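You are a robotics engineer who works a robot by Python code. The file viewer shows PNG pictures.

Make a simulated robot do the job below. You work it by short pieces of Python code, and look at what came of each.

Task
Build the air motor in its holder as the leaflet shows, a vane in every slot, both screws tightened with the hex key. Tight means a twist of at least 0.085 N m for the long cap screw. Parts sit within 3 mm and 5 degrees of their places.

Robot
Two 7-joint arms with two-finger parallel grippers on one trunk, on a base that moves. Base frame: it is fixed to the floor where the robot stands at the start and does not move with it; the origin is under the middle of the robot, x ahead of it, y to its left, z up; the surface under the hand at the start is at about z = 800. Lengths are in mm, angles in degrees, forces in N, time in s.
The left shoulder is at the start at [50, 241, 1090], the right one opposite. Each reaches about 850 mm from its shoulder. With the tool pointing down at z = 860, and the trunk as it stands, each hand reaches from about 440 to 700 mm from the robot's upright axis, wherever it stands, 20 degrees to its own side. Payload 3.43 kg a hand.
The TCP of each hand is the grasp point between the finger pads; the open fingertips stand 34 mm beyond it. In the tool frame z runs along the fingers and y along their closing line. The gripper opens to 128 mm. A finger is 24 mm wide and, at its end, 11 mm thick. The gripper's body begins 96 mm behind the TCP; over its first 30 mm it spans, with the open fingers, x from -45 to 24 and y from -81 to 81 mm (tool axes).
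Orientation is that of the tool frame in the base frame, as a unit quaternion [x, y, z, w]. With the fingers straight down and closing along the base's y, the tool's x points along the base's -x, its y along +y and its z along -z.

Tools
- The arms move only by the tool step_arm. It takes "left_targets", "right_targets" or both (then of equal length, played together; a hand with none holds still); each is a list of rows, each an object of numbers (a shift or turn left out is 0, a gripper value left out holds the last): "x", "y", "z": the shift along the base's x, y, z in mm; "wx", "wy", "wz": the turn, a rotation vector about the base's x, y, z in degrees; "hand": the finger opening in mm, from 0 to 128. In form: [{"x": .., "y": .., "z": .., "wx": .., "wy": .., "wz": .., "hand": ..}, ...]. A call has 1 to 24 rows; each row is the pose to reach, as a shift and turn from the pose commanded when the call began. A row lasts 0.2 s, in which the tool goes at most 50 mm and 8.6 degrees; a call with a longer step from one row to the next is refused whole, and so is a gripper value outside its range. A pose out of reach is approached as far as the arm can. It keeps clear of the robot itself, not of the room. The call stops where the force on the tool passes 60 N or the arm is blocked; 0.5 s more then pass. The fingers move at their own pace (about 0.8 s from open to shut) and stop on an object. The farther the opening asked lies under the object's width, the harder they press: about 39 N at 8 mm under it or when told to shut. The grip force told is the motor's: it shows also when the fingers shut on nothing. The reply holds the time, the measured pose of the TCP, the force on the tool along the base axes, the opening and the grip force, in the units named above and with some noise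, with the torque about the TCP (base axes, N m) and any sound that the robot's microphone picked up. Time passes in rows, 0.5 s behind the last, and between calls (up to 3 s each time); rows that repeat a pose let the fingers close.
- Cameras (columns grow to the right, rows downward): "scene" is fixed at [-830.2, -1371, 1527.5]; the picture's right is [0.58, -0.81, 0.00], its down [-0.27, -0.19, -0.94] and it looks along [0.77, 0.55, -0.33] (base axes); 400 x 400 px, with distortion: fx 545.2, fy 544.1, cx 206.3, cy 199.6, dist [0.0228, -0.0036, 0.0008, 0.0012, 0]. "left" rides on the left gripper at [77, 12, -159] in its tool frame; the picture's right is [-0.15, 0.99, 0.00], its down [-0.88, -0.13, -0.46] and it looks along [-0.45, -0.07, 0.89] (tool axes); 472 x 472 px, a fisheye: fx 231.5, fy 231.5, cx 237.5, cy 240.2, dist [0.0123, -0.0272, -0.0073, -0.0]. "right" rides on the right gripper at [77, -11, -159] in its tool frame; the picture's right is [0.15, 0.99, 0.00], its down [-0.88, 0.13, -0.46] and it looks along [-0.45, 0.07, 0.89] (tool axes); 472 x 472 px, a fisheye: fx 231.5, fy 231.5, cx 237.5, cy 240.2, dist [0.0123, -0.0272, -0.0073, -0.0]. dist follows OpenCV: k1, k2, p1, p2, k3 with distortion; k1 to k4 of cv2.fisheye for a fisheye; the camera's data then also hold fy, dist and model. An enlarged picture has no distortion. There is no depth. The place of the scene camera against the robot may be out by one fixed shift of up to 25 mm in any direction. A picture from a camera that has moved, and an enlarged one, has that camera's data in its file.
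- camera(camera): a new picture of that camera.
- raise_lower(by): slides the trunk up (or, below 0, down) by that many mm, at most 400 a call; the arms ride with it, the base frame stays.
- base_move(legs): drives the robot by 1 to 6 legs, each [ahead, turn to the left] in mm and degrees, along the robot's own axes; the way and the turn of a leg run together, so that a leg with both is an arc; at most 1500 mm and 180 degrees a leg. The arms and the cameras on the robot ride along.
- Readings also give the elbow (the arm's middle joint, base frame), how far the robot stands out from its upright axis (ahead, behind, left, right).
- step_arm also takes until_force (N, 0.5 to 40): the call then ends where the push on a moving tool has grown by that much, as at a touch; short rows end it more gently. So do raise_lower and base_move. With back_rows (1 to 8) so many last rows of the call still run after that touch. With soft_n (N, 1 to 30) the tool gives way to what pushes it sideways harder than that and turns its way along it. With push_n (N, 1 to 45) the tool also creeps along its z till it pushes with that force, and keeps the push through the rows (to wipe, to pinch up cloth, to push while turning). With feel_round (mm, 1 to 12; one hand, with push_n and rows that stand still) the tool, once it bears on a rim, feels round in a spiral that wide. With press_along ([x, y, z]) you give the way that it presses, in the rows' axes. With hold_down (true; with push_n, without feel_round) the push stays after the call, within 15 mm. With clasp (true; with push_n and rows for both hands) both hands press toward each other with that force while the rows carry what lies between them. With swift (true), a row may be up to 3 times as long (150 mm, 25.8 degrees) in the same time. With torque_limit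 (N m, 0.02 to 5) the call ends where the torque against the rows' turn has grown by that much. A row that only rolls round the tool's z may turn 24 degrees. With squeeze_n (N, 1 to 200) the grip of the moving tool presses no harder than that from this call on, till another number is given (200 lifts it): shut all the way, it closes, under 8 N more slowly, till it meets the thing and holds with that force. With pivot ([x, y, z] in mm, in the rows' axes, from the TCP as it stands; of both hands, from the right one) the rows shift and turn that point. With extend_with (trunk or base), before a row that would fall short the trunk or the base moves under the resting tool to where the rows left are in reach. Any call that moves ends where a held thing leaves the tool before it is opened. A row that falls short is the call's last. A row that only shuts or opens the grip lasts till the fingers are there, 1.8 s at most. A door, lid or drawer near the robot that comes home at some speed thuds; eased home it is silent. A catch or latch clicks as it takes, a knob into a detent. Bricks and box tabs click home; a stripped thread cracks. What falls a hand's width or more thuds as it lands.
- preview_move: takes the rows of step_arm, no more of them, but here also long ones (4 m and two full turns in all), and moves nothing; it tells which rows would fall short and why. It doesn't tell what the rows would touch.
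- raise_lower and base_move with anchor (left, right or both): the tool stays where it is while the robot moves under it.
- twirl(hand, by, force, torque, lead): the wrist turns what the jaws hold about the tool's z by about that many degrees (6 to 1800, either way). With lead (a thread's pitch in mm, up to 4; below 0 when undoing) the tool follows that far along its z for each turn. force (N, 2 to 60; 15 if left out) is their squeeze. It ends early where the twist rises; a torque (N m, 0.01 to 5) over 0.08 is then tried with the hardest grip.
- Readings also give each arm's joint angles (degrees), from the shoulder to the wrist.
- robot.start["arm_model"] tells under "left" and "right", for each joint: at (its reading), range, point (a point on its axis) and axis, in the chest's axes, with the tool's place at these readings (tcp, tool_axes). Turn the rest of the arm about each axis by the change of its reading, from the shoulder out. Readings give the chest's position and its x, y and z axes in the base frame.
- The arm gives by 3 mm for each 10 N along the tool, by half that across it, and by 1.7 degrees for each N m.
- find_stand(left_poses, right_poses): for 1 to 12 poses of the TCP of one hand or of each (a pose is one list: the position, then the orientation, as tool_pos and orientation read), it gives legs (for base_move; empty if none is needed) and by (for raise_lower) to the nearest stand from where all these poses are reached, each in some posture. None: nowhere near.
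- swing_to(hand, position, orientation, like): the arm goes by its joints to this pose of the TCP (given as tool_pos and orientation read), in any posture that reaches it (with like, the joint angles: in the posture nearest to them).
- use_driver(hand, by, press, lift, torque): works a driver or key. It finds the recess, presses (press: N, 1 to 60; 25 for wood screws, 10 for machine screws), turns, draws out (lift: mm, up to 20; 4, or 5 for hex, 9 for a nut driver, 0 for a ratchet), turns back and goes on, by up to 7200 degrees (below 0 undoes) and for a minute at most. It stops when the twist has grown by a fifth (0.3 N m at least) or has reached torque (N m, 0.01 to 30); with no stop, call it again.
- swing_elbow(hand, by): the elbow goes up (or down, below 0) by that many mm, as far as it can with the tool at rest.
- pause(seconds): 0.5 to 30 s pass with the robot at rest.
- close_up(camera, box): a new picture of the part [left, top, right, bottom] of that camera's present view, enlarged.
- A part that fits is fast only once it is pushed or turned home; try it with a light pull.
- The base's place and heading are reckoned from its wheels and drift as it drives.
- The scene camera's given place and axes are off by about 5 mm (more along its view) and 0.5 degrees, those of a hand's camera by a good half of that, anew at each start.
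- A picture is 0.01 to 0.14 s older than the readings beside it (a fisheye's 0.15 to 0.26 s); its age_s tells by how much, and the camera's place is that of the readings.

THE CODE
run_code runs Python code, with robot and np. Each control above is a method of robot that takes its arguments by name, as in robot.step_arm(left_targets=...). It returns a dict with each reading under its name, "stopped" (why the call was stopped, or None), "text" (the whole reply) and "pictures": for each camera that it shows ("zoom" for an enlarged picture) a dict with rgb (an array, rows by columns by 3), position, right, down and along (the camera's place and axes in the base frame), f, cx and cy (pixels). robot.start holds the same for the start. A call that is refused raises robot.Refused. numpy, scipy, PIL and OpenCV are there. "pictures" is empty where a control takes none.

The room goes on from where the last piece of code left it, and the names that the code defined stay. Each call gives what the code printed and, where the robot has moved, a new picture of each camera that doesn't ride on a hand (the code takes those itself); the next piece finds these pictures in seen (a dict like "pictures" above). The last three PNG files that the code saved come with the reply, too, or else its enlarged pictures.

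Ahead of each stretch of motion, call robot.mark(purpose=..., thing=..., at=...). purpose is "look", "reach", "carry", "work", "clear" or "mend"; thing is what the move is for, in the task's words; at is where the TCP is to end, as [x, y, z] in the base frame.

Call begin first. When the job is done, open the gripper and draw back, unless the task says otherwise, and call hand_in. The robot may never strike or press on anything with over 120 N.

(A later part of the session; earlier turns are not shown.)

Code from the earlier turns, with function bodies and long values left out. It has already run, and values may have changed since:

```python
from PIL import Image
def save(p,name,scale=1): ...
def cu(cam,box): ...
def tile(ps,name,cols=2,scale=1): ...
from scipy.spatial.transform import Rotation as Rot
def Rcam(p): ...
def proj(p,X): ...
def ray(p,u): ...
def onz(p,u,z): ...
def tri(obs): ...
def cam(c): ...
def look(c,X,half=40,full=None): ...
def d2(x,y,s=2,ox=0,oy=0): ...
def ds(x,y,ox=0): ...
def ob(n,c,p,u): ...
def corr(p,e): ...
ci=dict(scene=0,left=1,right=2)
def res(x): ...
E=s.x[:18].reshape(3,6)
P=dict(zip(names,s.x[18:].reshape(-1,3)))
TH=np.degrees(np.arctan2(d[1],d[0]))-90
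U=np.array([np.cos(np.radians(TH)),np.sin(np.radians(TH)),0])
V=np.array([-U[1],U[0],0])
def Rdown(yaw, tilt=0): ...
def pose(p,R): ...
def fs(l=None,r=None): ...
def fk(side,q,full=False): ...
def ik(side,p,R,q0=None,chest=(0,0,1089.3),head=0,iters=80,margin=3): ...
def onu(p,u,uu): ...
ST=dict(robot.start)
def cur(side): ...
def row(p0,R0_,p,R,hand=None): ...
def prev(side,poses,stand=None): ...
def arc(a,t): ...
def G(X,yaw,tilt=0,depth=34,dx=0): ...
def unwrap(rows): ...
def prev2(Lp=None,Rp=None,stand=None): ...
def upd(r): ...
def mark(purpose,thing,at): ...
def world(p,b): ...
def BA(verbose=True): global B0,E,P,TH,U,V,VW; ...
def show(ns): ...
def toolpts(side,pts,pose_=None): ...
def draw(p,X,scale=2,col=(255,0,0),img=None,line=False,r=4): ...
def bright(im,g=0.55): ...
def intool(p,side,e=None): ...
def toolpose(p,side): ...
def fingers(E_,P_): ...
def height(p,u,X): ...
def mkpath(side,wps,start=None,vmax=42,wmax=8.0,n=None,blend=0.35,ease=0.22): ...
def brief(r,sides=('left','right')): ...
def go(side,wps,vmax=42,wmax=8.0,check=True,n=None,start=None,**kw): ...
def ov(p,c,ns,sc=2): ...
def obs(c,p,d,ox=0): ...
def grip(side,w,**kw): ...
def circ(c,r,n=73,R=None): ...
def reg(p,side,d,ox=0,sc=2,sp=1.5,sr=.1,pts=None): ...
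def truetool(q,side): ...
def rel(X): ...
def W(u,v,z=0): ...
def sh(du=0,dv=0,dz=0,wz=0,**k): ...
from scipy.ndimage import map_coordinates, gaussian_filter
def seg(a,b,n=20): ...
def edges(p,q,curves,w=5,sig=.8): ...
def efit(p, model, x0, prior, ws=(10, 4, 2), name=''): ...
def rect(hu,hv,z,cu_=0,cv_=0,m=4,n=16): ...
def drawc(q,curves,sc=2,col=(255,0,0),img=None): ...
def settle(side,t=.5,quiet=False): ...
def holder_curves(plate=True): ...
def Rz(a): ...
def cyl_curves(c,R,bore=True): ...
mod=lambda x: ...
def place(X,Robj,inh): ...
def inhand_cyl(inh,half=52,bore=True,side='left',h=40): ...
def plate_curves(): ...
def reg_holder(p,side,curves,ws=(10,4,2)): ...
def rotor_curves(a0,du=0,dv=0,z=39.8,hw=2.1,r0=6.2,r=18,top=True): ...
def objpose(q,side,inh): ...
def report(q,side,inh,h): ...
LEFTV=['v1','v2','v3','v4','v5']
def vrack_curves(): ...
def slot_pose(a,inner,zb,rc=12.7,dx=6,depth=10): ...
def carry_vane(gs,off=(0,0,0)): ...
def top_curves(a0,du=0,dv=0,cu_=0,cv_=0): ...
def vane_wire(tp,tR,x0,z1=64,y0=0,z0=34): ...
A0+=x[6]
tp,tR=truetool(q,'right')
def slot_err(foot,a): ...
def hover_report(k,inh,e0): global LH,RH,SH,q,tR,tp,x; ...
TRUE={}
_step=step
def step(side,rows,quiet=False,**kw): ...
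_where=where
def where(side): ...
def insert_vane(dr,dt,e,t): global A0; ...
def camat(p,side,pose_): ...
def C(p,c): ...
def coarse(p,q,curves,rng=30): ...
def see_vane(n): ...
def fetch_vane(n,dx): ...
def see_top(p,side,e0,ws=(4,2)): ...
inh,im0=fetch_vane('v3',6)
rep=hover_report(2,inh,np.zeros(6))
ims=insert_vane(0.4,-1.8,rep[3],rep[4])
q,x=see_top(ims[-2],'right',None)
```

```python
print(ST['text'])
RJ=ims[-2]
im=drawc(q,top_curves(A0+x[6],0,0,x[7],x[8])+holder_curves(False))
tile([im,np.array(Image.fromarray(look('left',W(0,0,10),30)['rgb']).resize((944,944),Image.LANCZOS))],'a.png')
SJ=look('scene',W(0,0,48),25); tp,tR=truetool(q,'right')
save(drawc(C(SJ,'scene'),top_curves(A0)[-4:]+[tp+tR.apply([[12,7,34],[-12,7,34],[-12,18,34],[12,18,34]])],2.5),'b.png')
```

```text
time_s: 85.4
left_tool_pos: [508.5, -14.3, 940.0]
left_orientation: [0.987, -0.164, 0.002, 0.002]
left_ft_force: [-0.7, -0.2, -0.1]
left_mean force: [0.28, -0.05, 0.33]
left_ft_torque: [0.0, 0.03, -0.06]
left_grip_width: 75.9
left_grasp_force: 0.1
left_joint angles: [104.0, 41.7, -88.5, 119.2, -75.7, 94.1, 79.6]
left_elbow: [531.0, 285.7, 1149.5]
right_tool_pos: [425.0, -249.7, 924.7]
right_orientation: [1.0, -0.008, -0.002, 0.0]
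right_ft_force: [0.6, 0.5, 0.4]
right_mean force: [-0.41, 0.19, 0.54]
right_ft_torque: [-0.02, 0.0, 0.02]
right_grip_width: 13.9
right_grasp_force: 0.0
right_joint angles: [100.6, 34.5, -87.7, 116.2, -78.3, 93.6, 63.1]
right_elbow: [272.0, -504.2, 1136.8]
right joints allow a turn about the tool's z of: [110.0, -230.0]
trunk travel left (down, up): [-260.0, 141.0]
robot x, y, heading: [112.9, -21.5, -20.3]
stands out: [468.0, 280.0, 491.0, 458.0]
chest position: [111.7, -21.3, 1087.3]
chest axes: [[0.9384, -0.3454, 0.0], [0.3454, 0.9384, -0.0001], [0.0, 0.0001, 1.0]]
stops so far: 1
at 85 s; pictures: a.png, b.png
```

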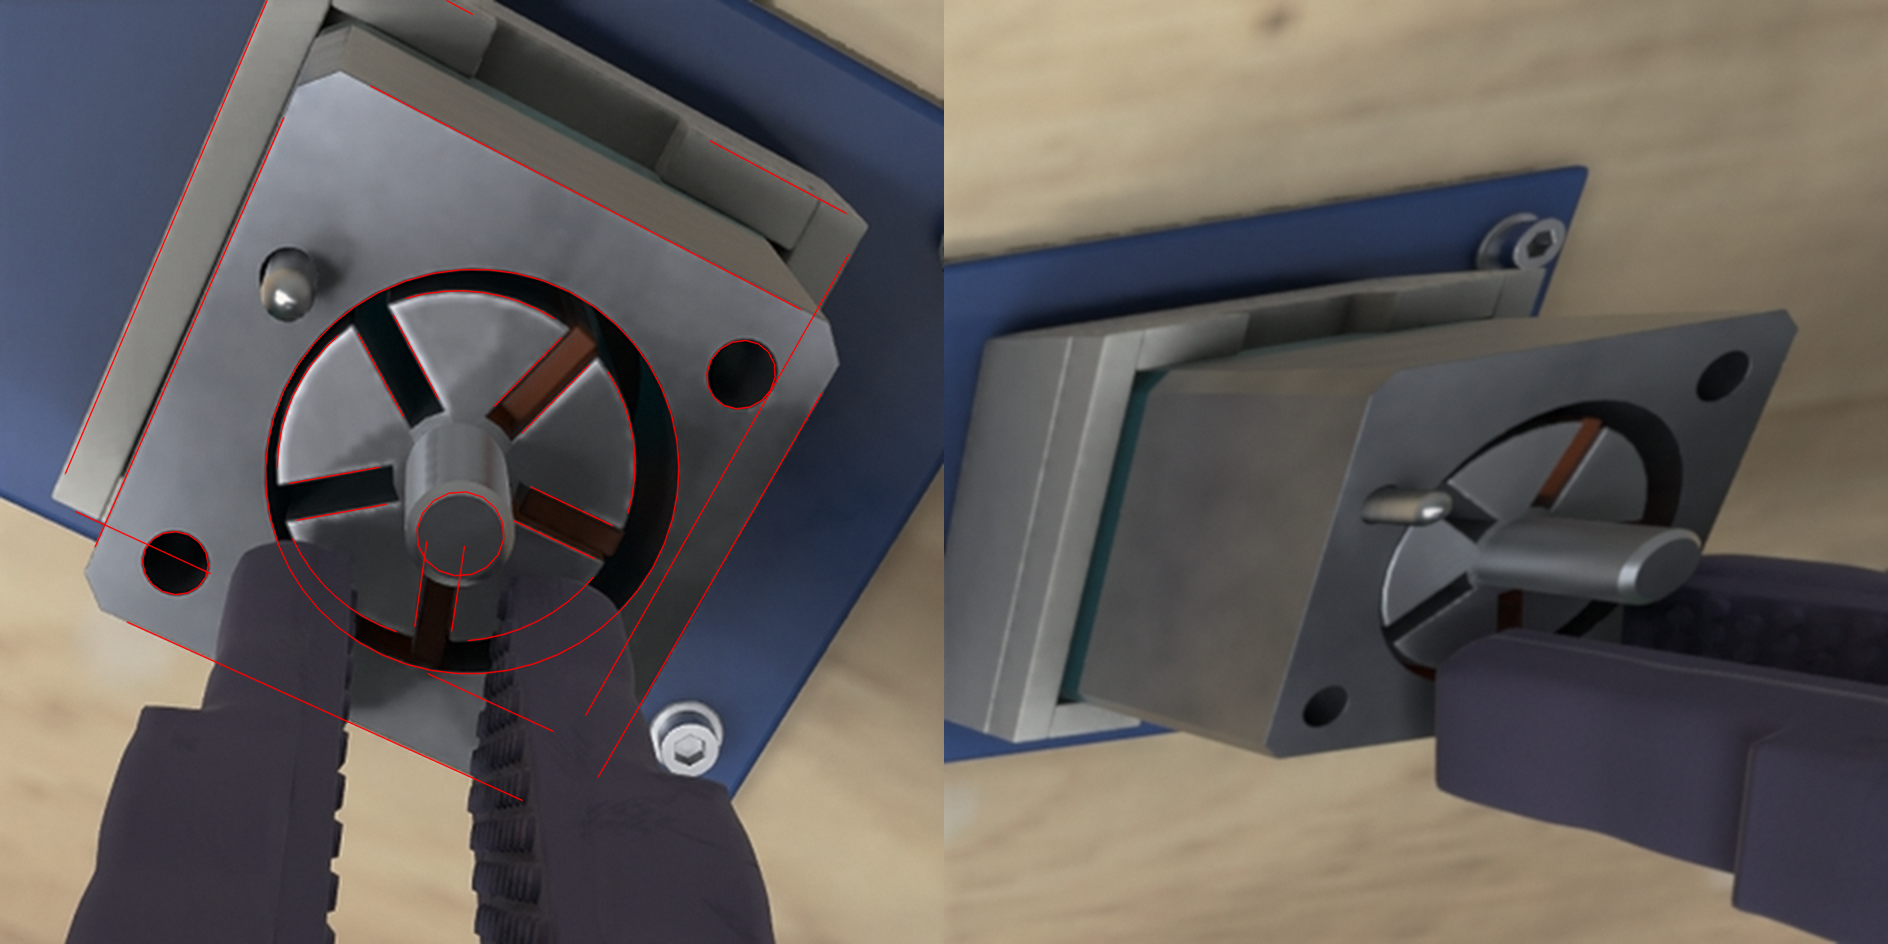

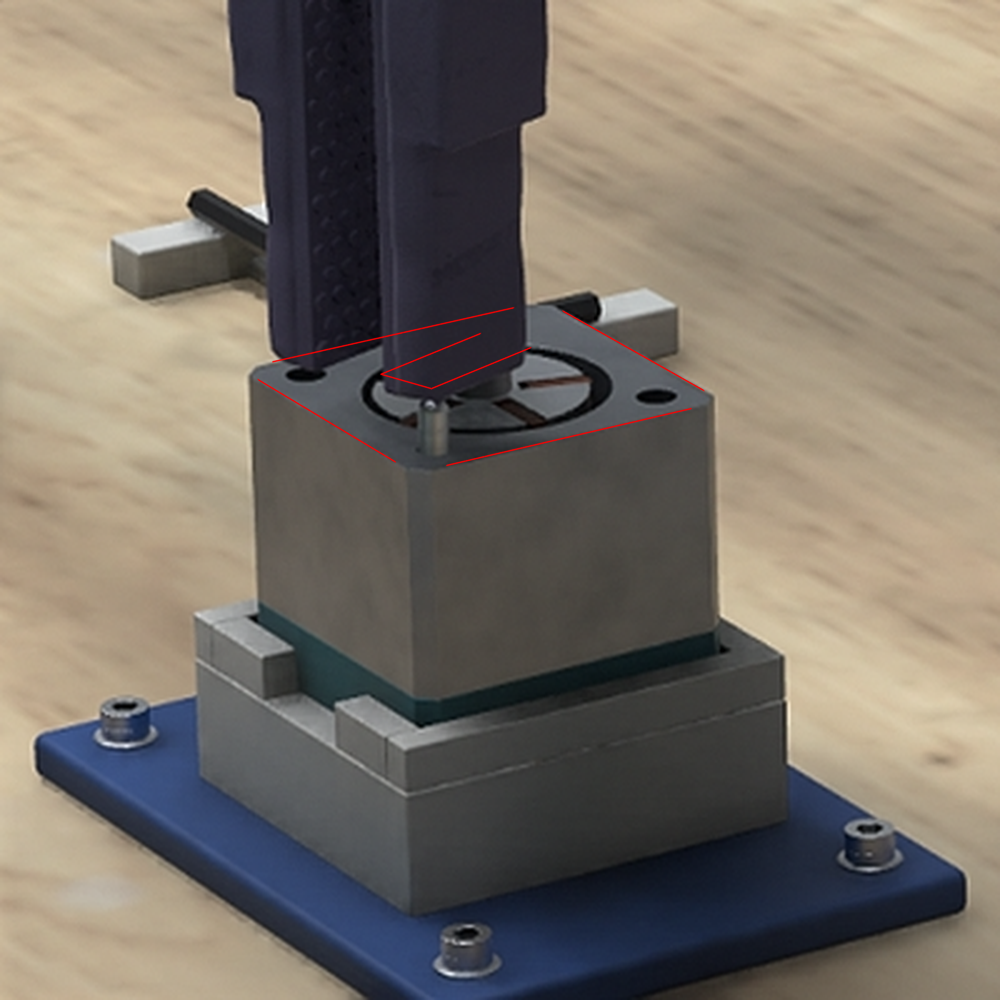

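```python
TRUE['right']=(tp-0.5*V,_where('right')[1])
inh,im0=fetch_vane('v2',-6.5)
assert 1<ST['right_grip_width']<4
carry_vane(slot_pose(A0,False,46,12.5,dx=-inh[0]),(0,.3,0))
rep=hover_report(0,inh,None)
```

```text
fit rack (8, 3) [ 0.52  0.04  0.24  0.01 -0.01 -0.21] inl 69 / 177 med 0.47
grasp error uvz 1.399244114577568 -0.2965239157105158 0.5171856650913469
width 1.8 39.0 in hand [-6.5  0.  24. ]
time_s: 93.3 | R.tool_pos: [457.6, -241.2, 950.0] | R.orientation: [0.953, 0.304, 0.001, 0.0] | R.ft_force: [0.6, 0.3, -0.2] | R.mean force: [0.11, 0.2, 0.17] | R.ft_torque: [0.02, 0.0, -0.01] | R.grip_width: 1.6 | R.grasp_force: 38.9 | R.joint angles: [101.5, 29.3, -85.4, 107.4, -77.5, 96.6, 23.6] | stops so far: 1 | chest [113.4, -22.5, 1090.2]
fit top right (-3, -2) [-0.28 -0.37 -0.23  0.   -0.    0.19  0.11  0.1   0.35] inl 88 / 281 med 0.15
slot 54.60999347744282 foot r,t,z 12.355235675464522 -0.6689825489816208 46.24034918141865 yaw err -0.28470195926442443 lean [  0.06  -0.06 -57.3 ]
fit top left (-1, 3) [ 0.55 -1.39  0.64  0.01  0.    0.25  0.3   0.12 -0.06] inl 179 / 281 med 0.52
at 93 s; pictures: scene, a.png, c.png, b.png
```

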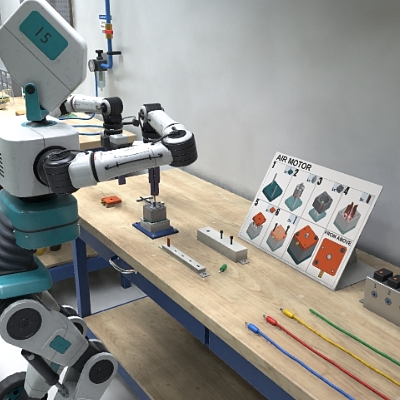

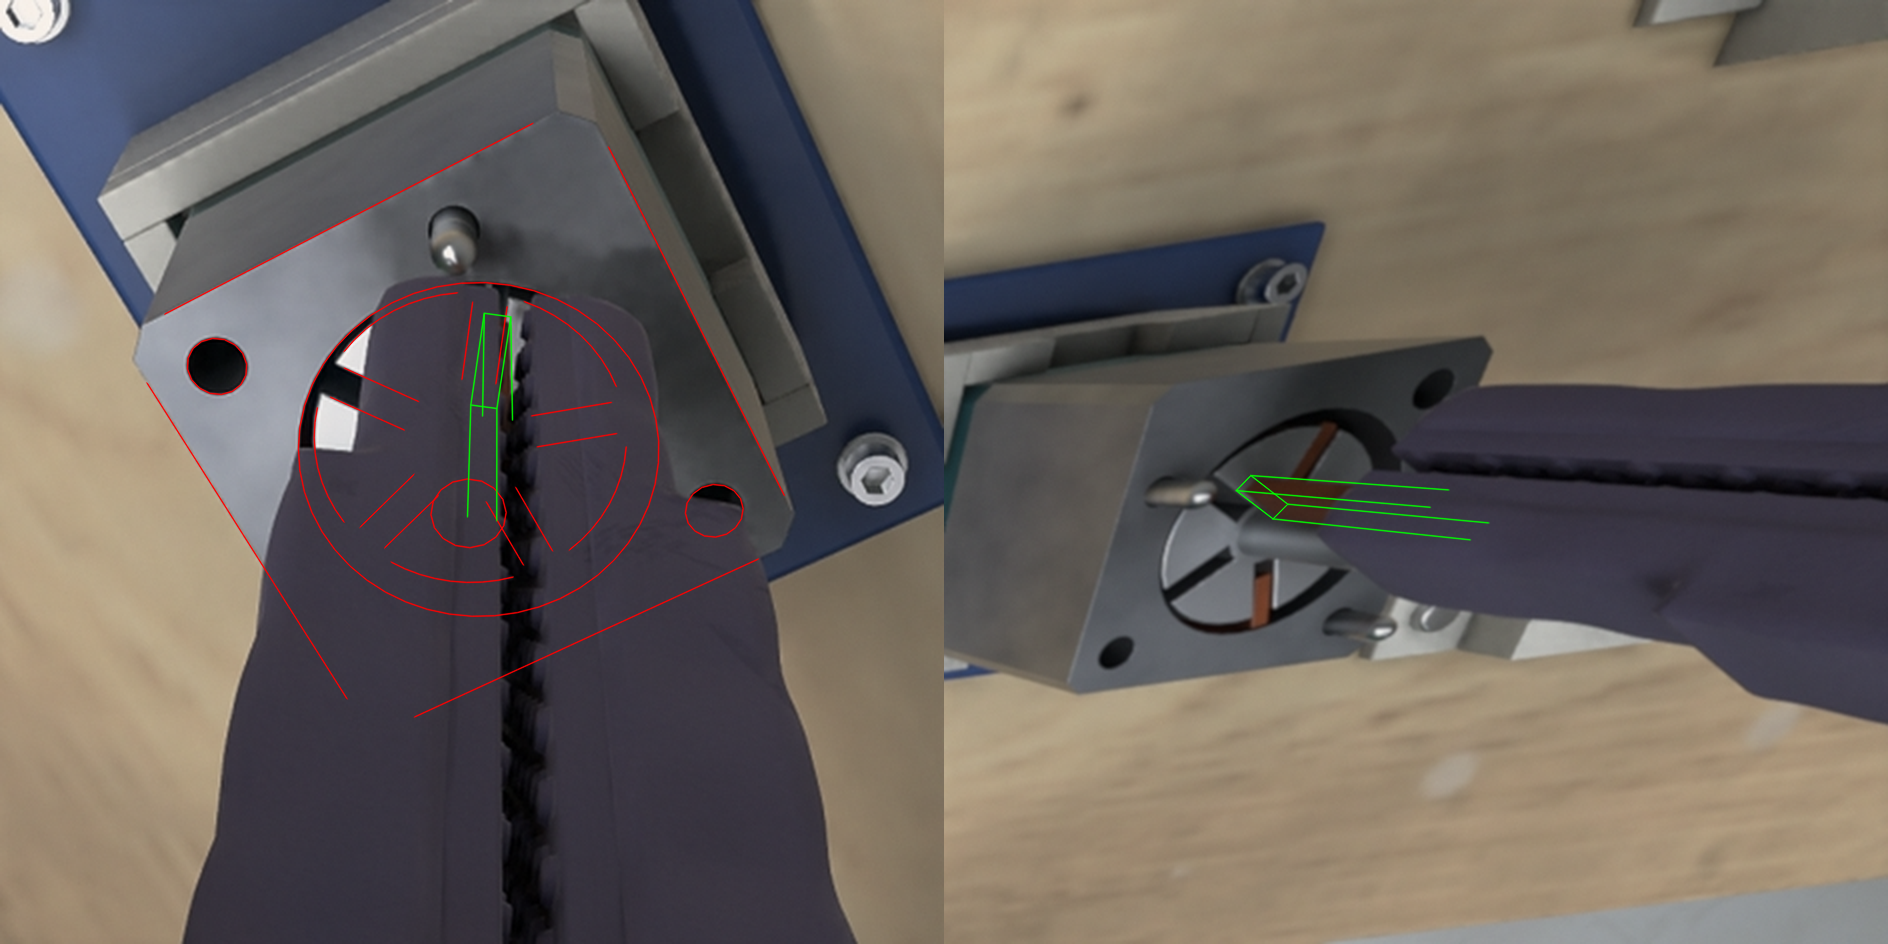

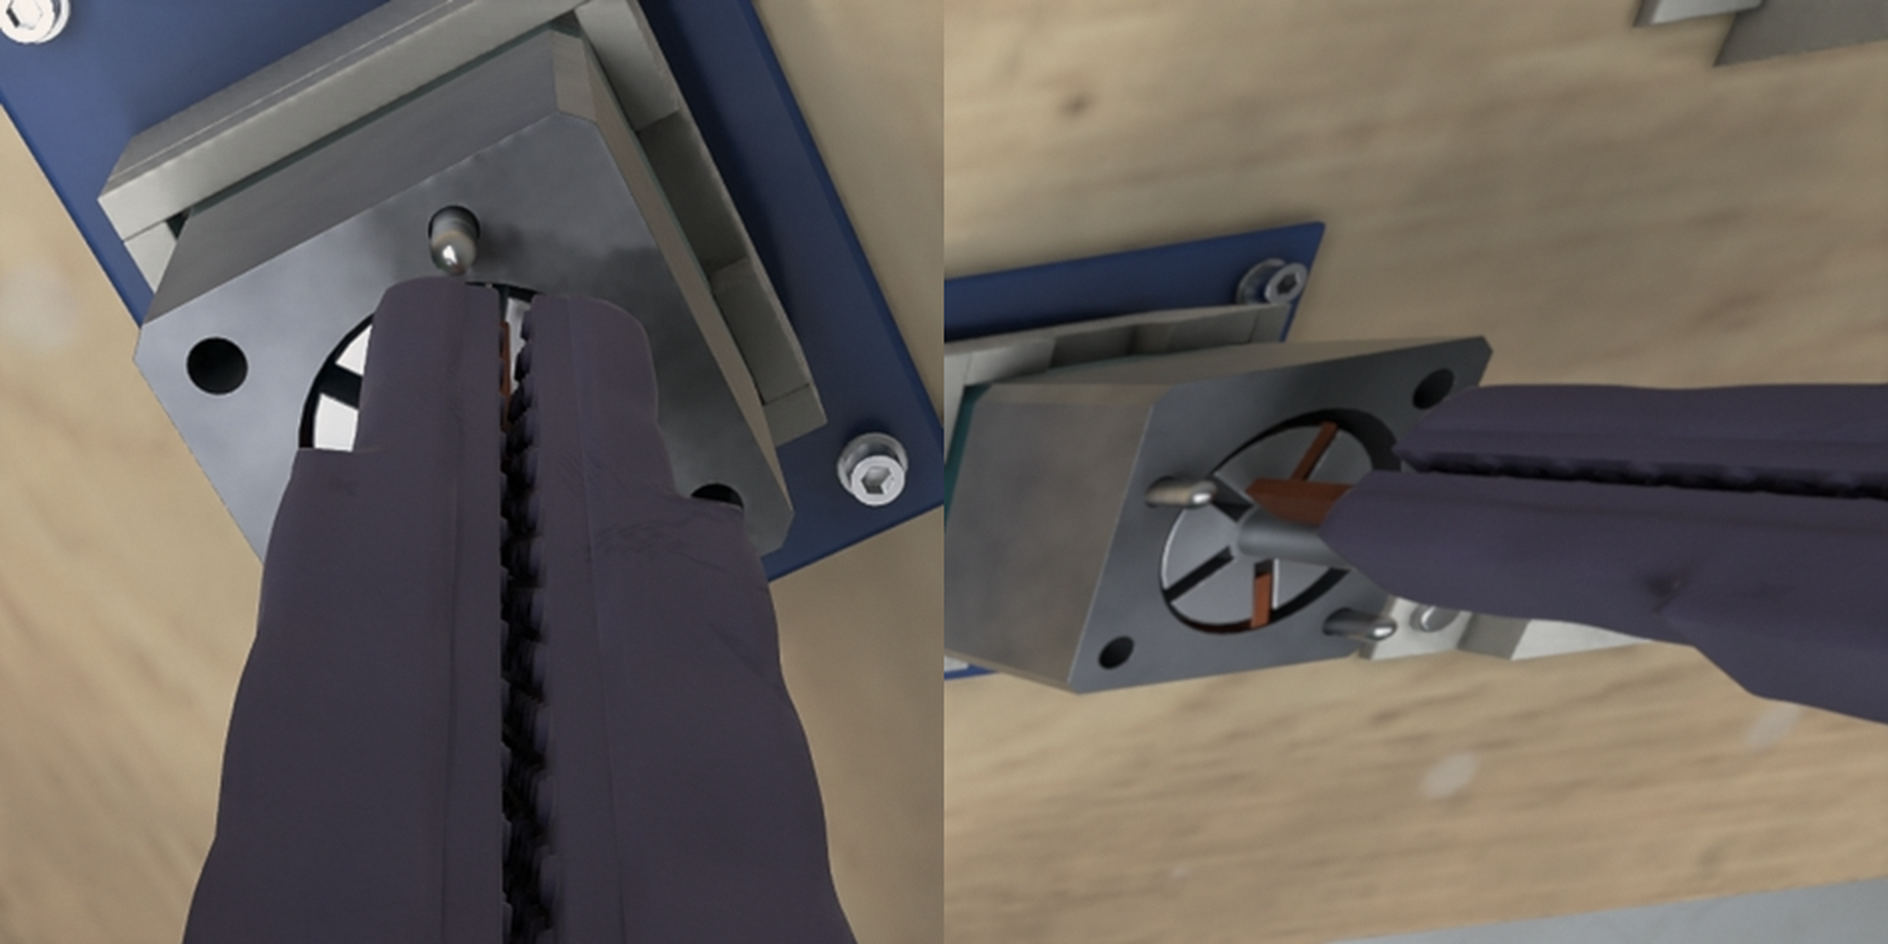

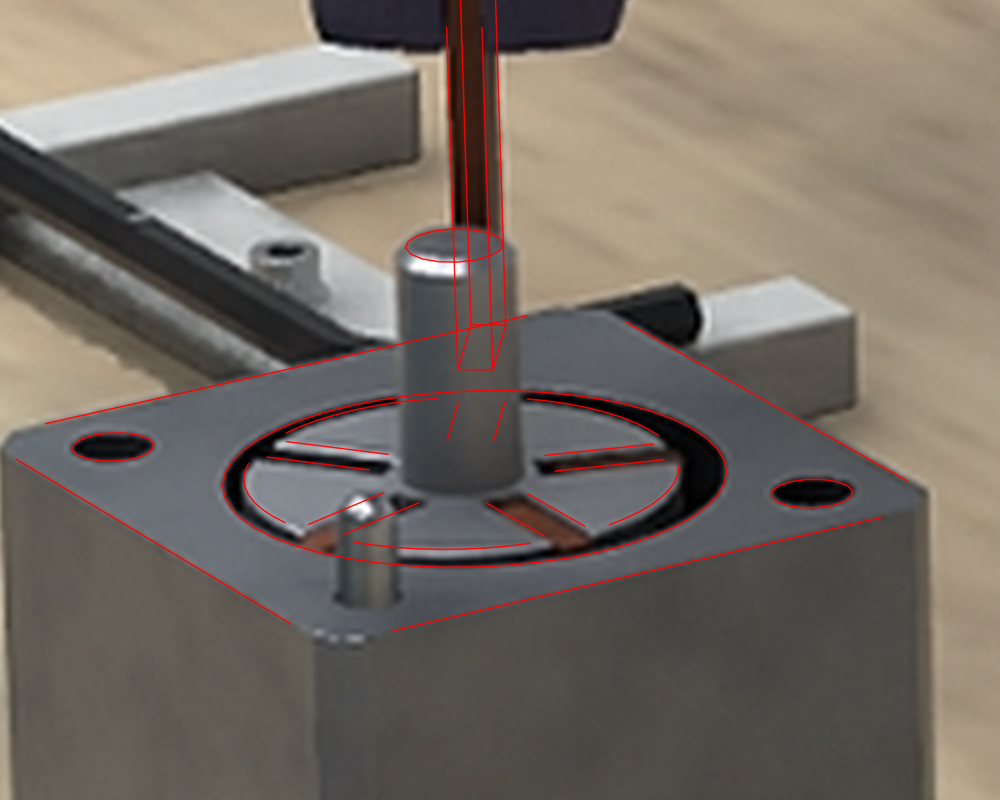

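```python
def insert_vane(dr,dt,e,t,zf=53):
    global A0
    TRUE['right']=(tp,tR); A0+=x[6]
    d=dr*e+dt*t; dz=rel(tp)[2]-34-zf
    mark('carry','vane',tp+d[0]*U+d[1]*V-[0,0,dz])
    r=step('right',[sh(d[0],d[1],z) for z in (-1.5,-4.5,-7,-9.5,-13,-18,-dz)],until_force=3)
    ims=[look('right',W(0,0,45),48),look('left',W(0,0,48),30)]
    if not r['stopped'] and abs(r['right_ft_force'][2])<2.2:
        mark('clear','vane',where('right')[0]+[0,0,24]); grip('right',14,quiet=True)
        ims+=[look('right',W(0,0,45),48),look('left',W(0,0,48),30)]
    tile(ims,'a.png',2,1.5); return ims
ims=insert_vane(0.3,0.62,rep[3],rep[4])
q,x=see_top(ims[-2],'right',None); print(rel(truetool(q,'right')[0]),rel(where('right')[0]),rel(_where('right')[0]))
```

```text
time_s: 95.2 | R.tool_pos: [458.6, -241.9, 927.0] | R.orientation: [0.953, 0.304, 0.0, 0.0] | R.ft_force: [0.3, 0.3, 0.0] | R.ft_torque: [0.03, 0.0, -0.04] | R.grip_width: 1.6 | R.grasp_force: 38.8 | R.joint angles: [99.2, 29.4, -87.0, 108.5, -80.1, 94.6, 24.0] | right joints allow a turn about the tool's z of: [150.0, -190.0] | stops so far: 1 | chest [113.3, -22.5, 1090.2]
fit top right (-2, 2) [ 0.03 -0.17 -0.56 -0.03 -0.    0.03 -0.47  0.04  0.31] inl 89 / 281 med 0.27
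[11.8  16.03 87.27] [11.08 15.61 87.  ] [11.44 14.97 87.51]
at 96 s; pictures: scene, a.png
```

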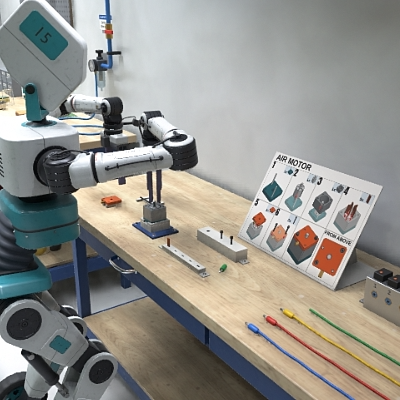

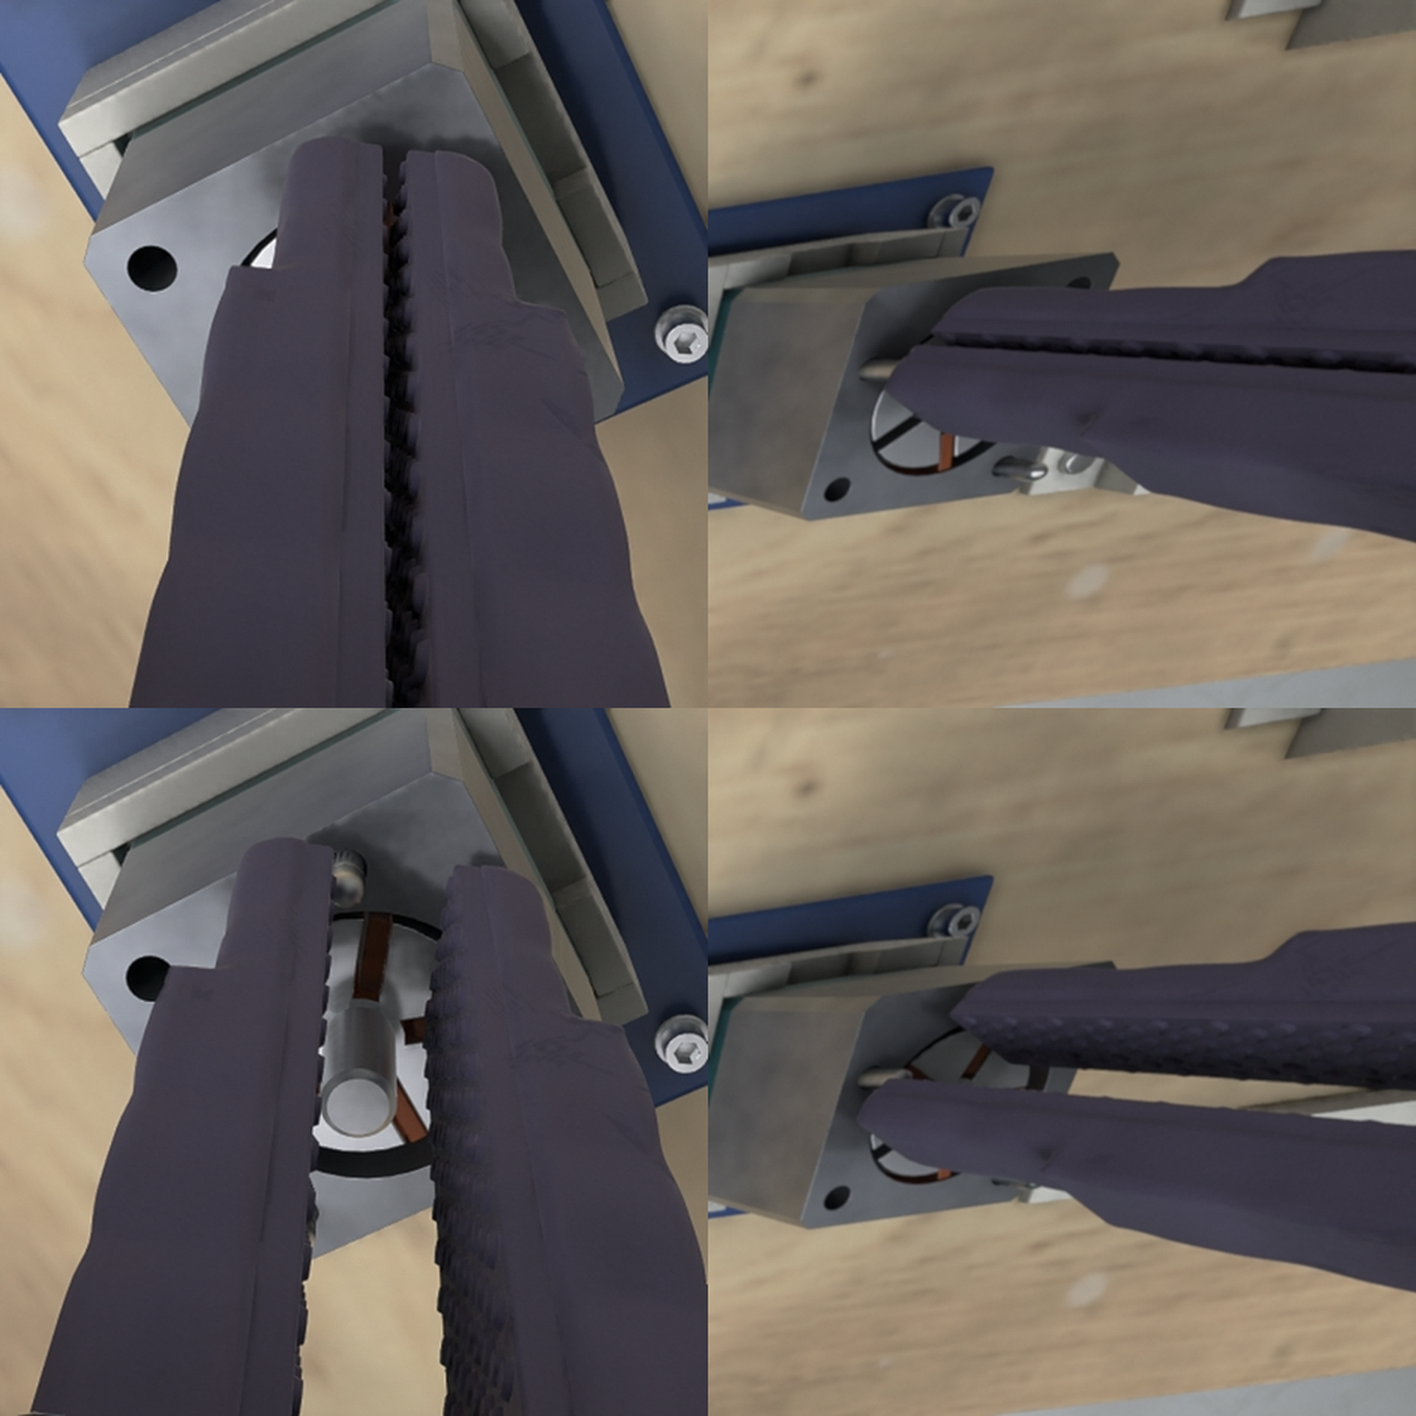

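```python
TRUE['right']=(truetool(q,'right')[0]-0.4*V,_where('right')[1])
def fetch_vane(n,dx):
    p0,Ra=where('right'); g=G(P[n],TH-90,0,24,dx); tg=g[0]
    mark('reach','vane',tg)
    go('right',[(p0+[0,0,32],Ra),(tg+[0,0,50],g[1]),(tg,g[1])],vmax=34,quiet=True); settle('right',quiet=True)
    (tp,tR),im=see_vane(n); e=g[0]-tp; print('grasp error uvz',e@U,e@V,e[2]); save(im,'g.png')
    assert np.linalg.norm(e)<3
    TRUE['right']=(tp,g[1])
    if np.abs([e@U/.6,e@V/.8,e[2]/1.5]).max()>1:
        rw=dict(x=float(e[0]),y=float(e[1]),z=float(e[2])); step('right',[rw,dict(rw,hand=0.)],quiet=True); inh=np.array([dx,0,24.])
    else: grip('right',0,quiet=True); inh=tR.inv().apply(P[n]-tp)
    print('width',ST['right_grip_width'],ST['right_grasp_force'],'in hand',inh); LEFTV.remove(n)
    return inh,im
inh,im0=fetch_vane('v1',-6.5)
assert 1<ST['right_grip_width']<4
carry_vane(slot_pose(A0+72,False,46,12.5,dx=-inh[0]),(0,.3,0))
rep=hover_report(1,inh,None)
```

```text
fit rack (3, -1) [ 0.15 -0.06  0.08  0.01 -0.01  0.01] inl 32 / 151 med 0.36
grasp error uvz 0.6043018047142129 0.2829275866450128 -0.007938570691862878
width 1.8 38.9 in hand [-6.5  0.  24. ]
time_s: 102.6 | R.tool_pos: [437.0, -233.9, 948.6] | R.orientation: [0.594, 0.805, 0.0, -0.001] | R.ft_force: [0.3, 0.8, 0.4] | R.mean force: [0.27, 0.39, -0.02] | R.ft_torque: [0.0, 0.01, 0.0] | R.grip_width: 1.8 | R.grasp_force: 38.5 | R.joint angles: [99.2, 30.0, -82.0, 111.8, -77.7, 98.6, -44.0] | stops so far: 1 | chest [113.6, -21.2, 1089.0]
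fit top right (0, 1) [ 0.13 -0.02  0.71  0.   -0.02  0.42 -0.41  0.26  0.28] inl 81 / 281 med 0.22
slot 126.19580794910729 foot r,t,z 12.204187421513344 -0.026743924406934343 45.25746486171579 yaw err 0.031340959348796105 lean [  0.16   0.08 -57.3 ]
fit top left (-1, 3) [ 0.01 -1.61  0.59  0.02  0.02  0.36  0.07 -0.09 -0.05] inl 178 / 281 med 0.41
at 103 s; pictures: scene, a.png, c.png, b.png
```

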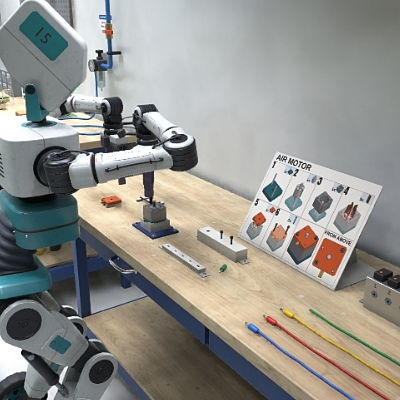

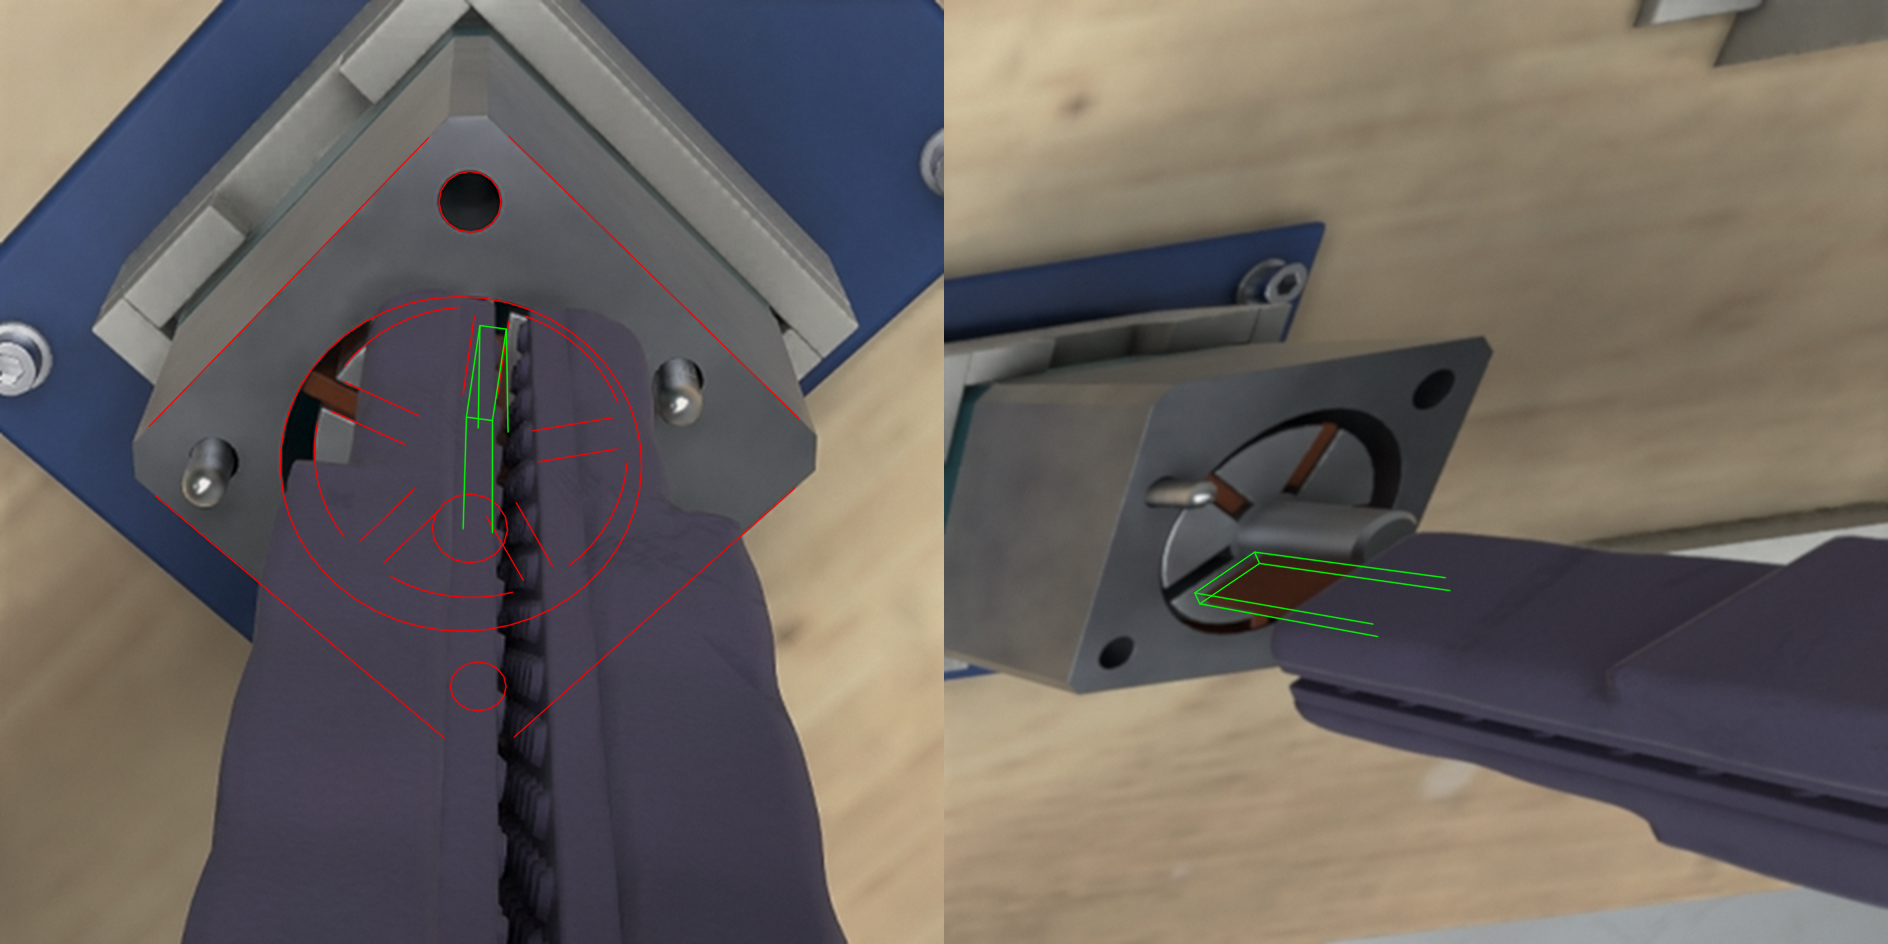

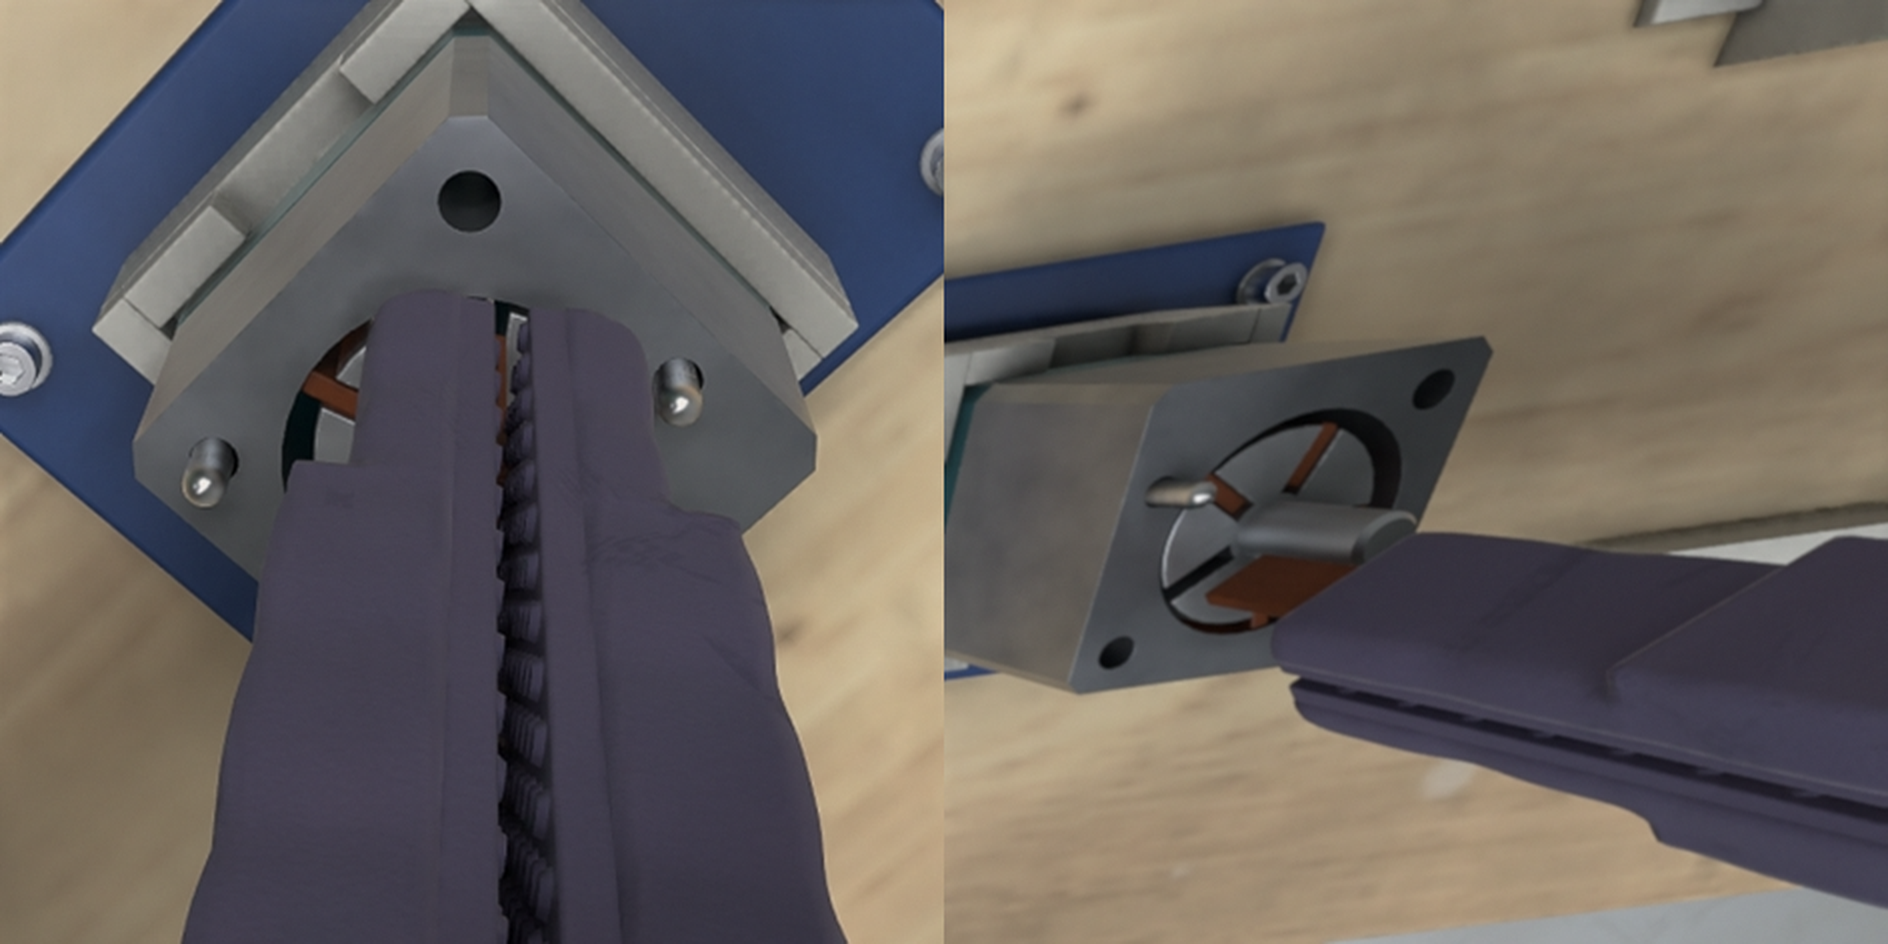

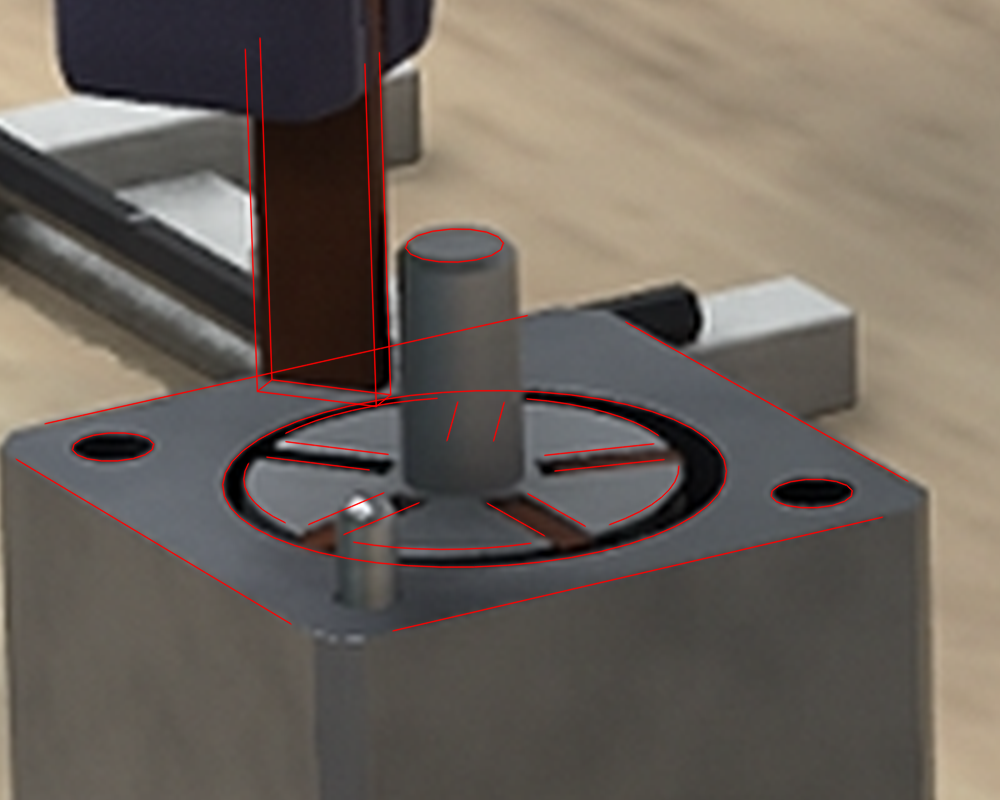

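```python
ims=insert_vane(0.35,0,rep[3],rep[4],zf=52.5)
q,x=see_top(ims[-2],'right',None); print(rel(truetool(q,'right')[0]),rel(where('right')[0]),rel(_where('right')[0]))
```

```text
time_s: 104.4 | R.tool_pos: [437.1, -234.2, 925.8] | R.orientation: [0.594, 0.805, 0.0, -0.001] | R.ft_force: [0.0, -0.9, -0.8] | R.ft_torque: [0.0, 0.01, -0.01] | R.grip_width: 1.8 | R.grasp_force: 38.7 | R.joint angles: [96.9, 30.3, -83.7, 113.1, -80.5, 96.7, -43.6] | right joints allow a turn about the tool's z of: [220.0, -130.0] | stops so far: 1 | chest [113.6, -21.2, 1089.0]
fit top right (1, 1) [ 0.18 -0.15 -0.85 -0.02 -0.01  0.09 -0.02  0.17  0.39] inl 123 / 281 med 0.17
[-11.87  15.68  87.11] [-11.38  15.25  86.5 ] [-11.37  15.66  87.69]
at 105 s; pictures: scene, a.png
```

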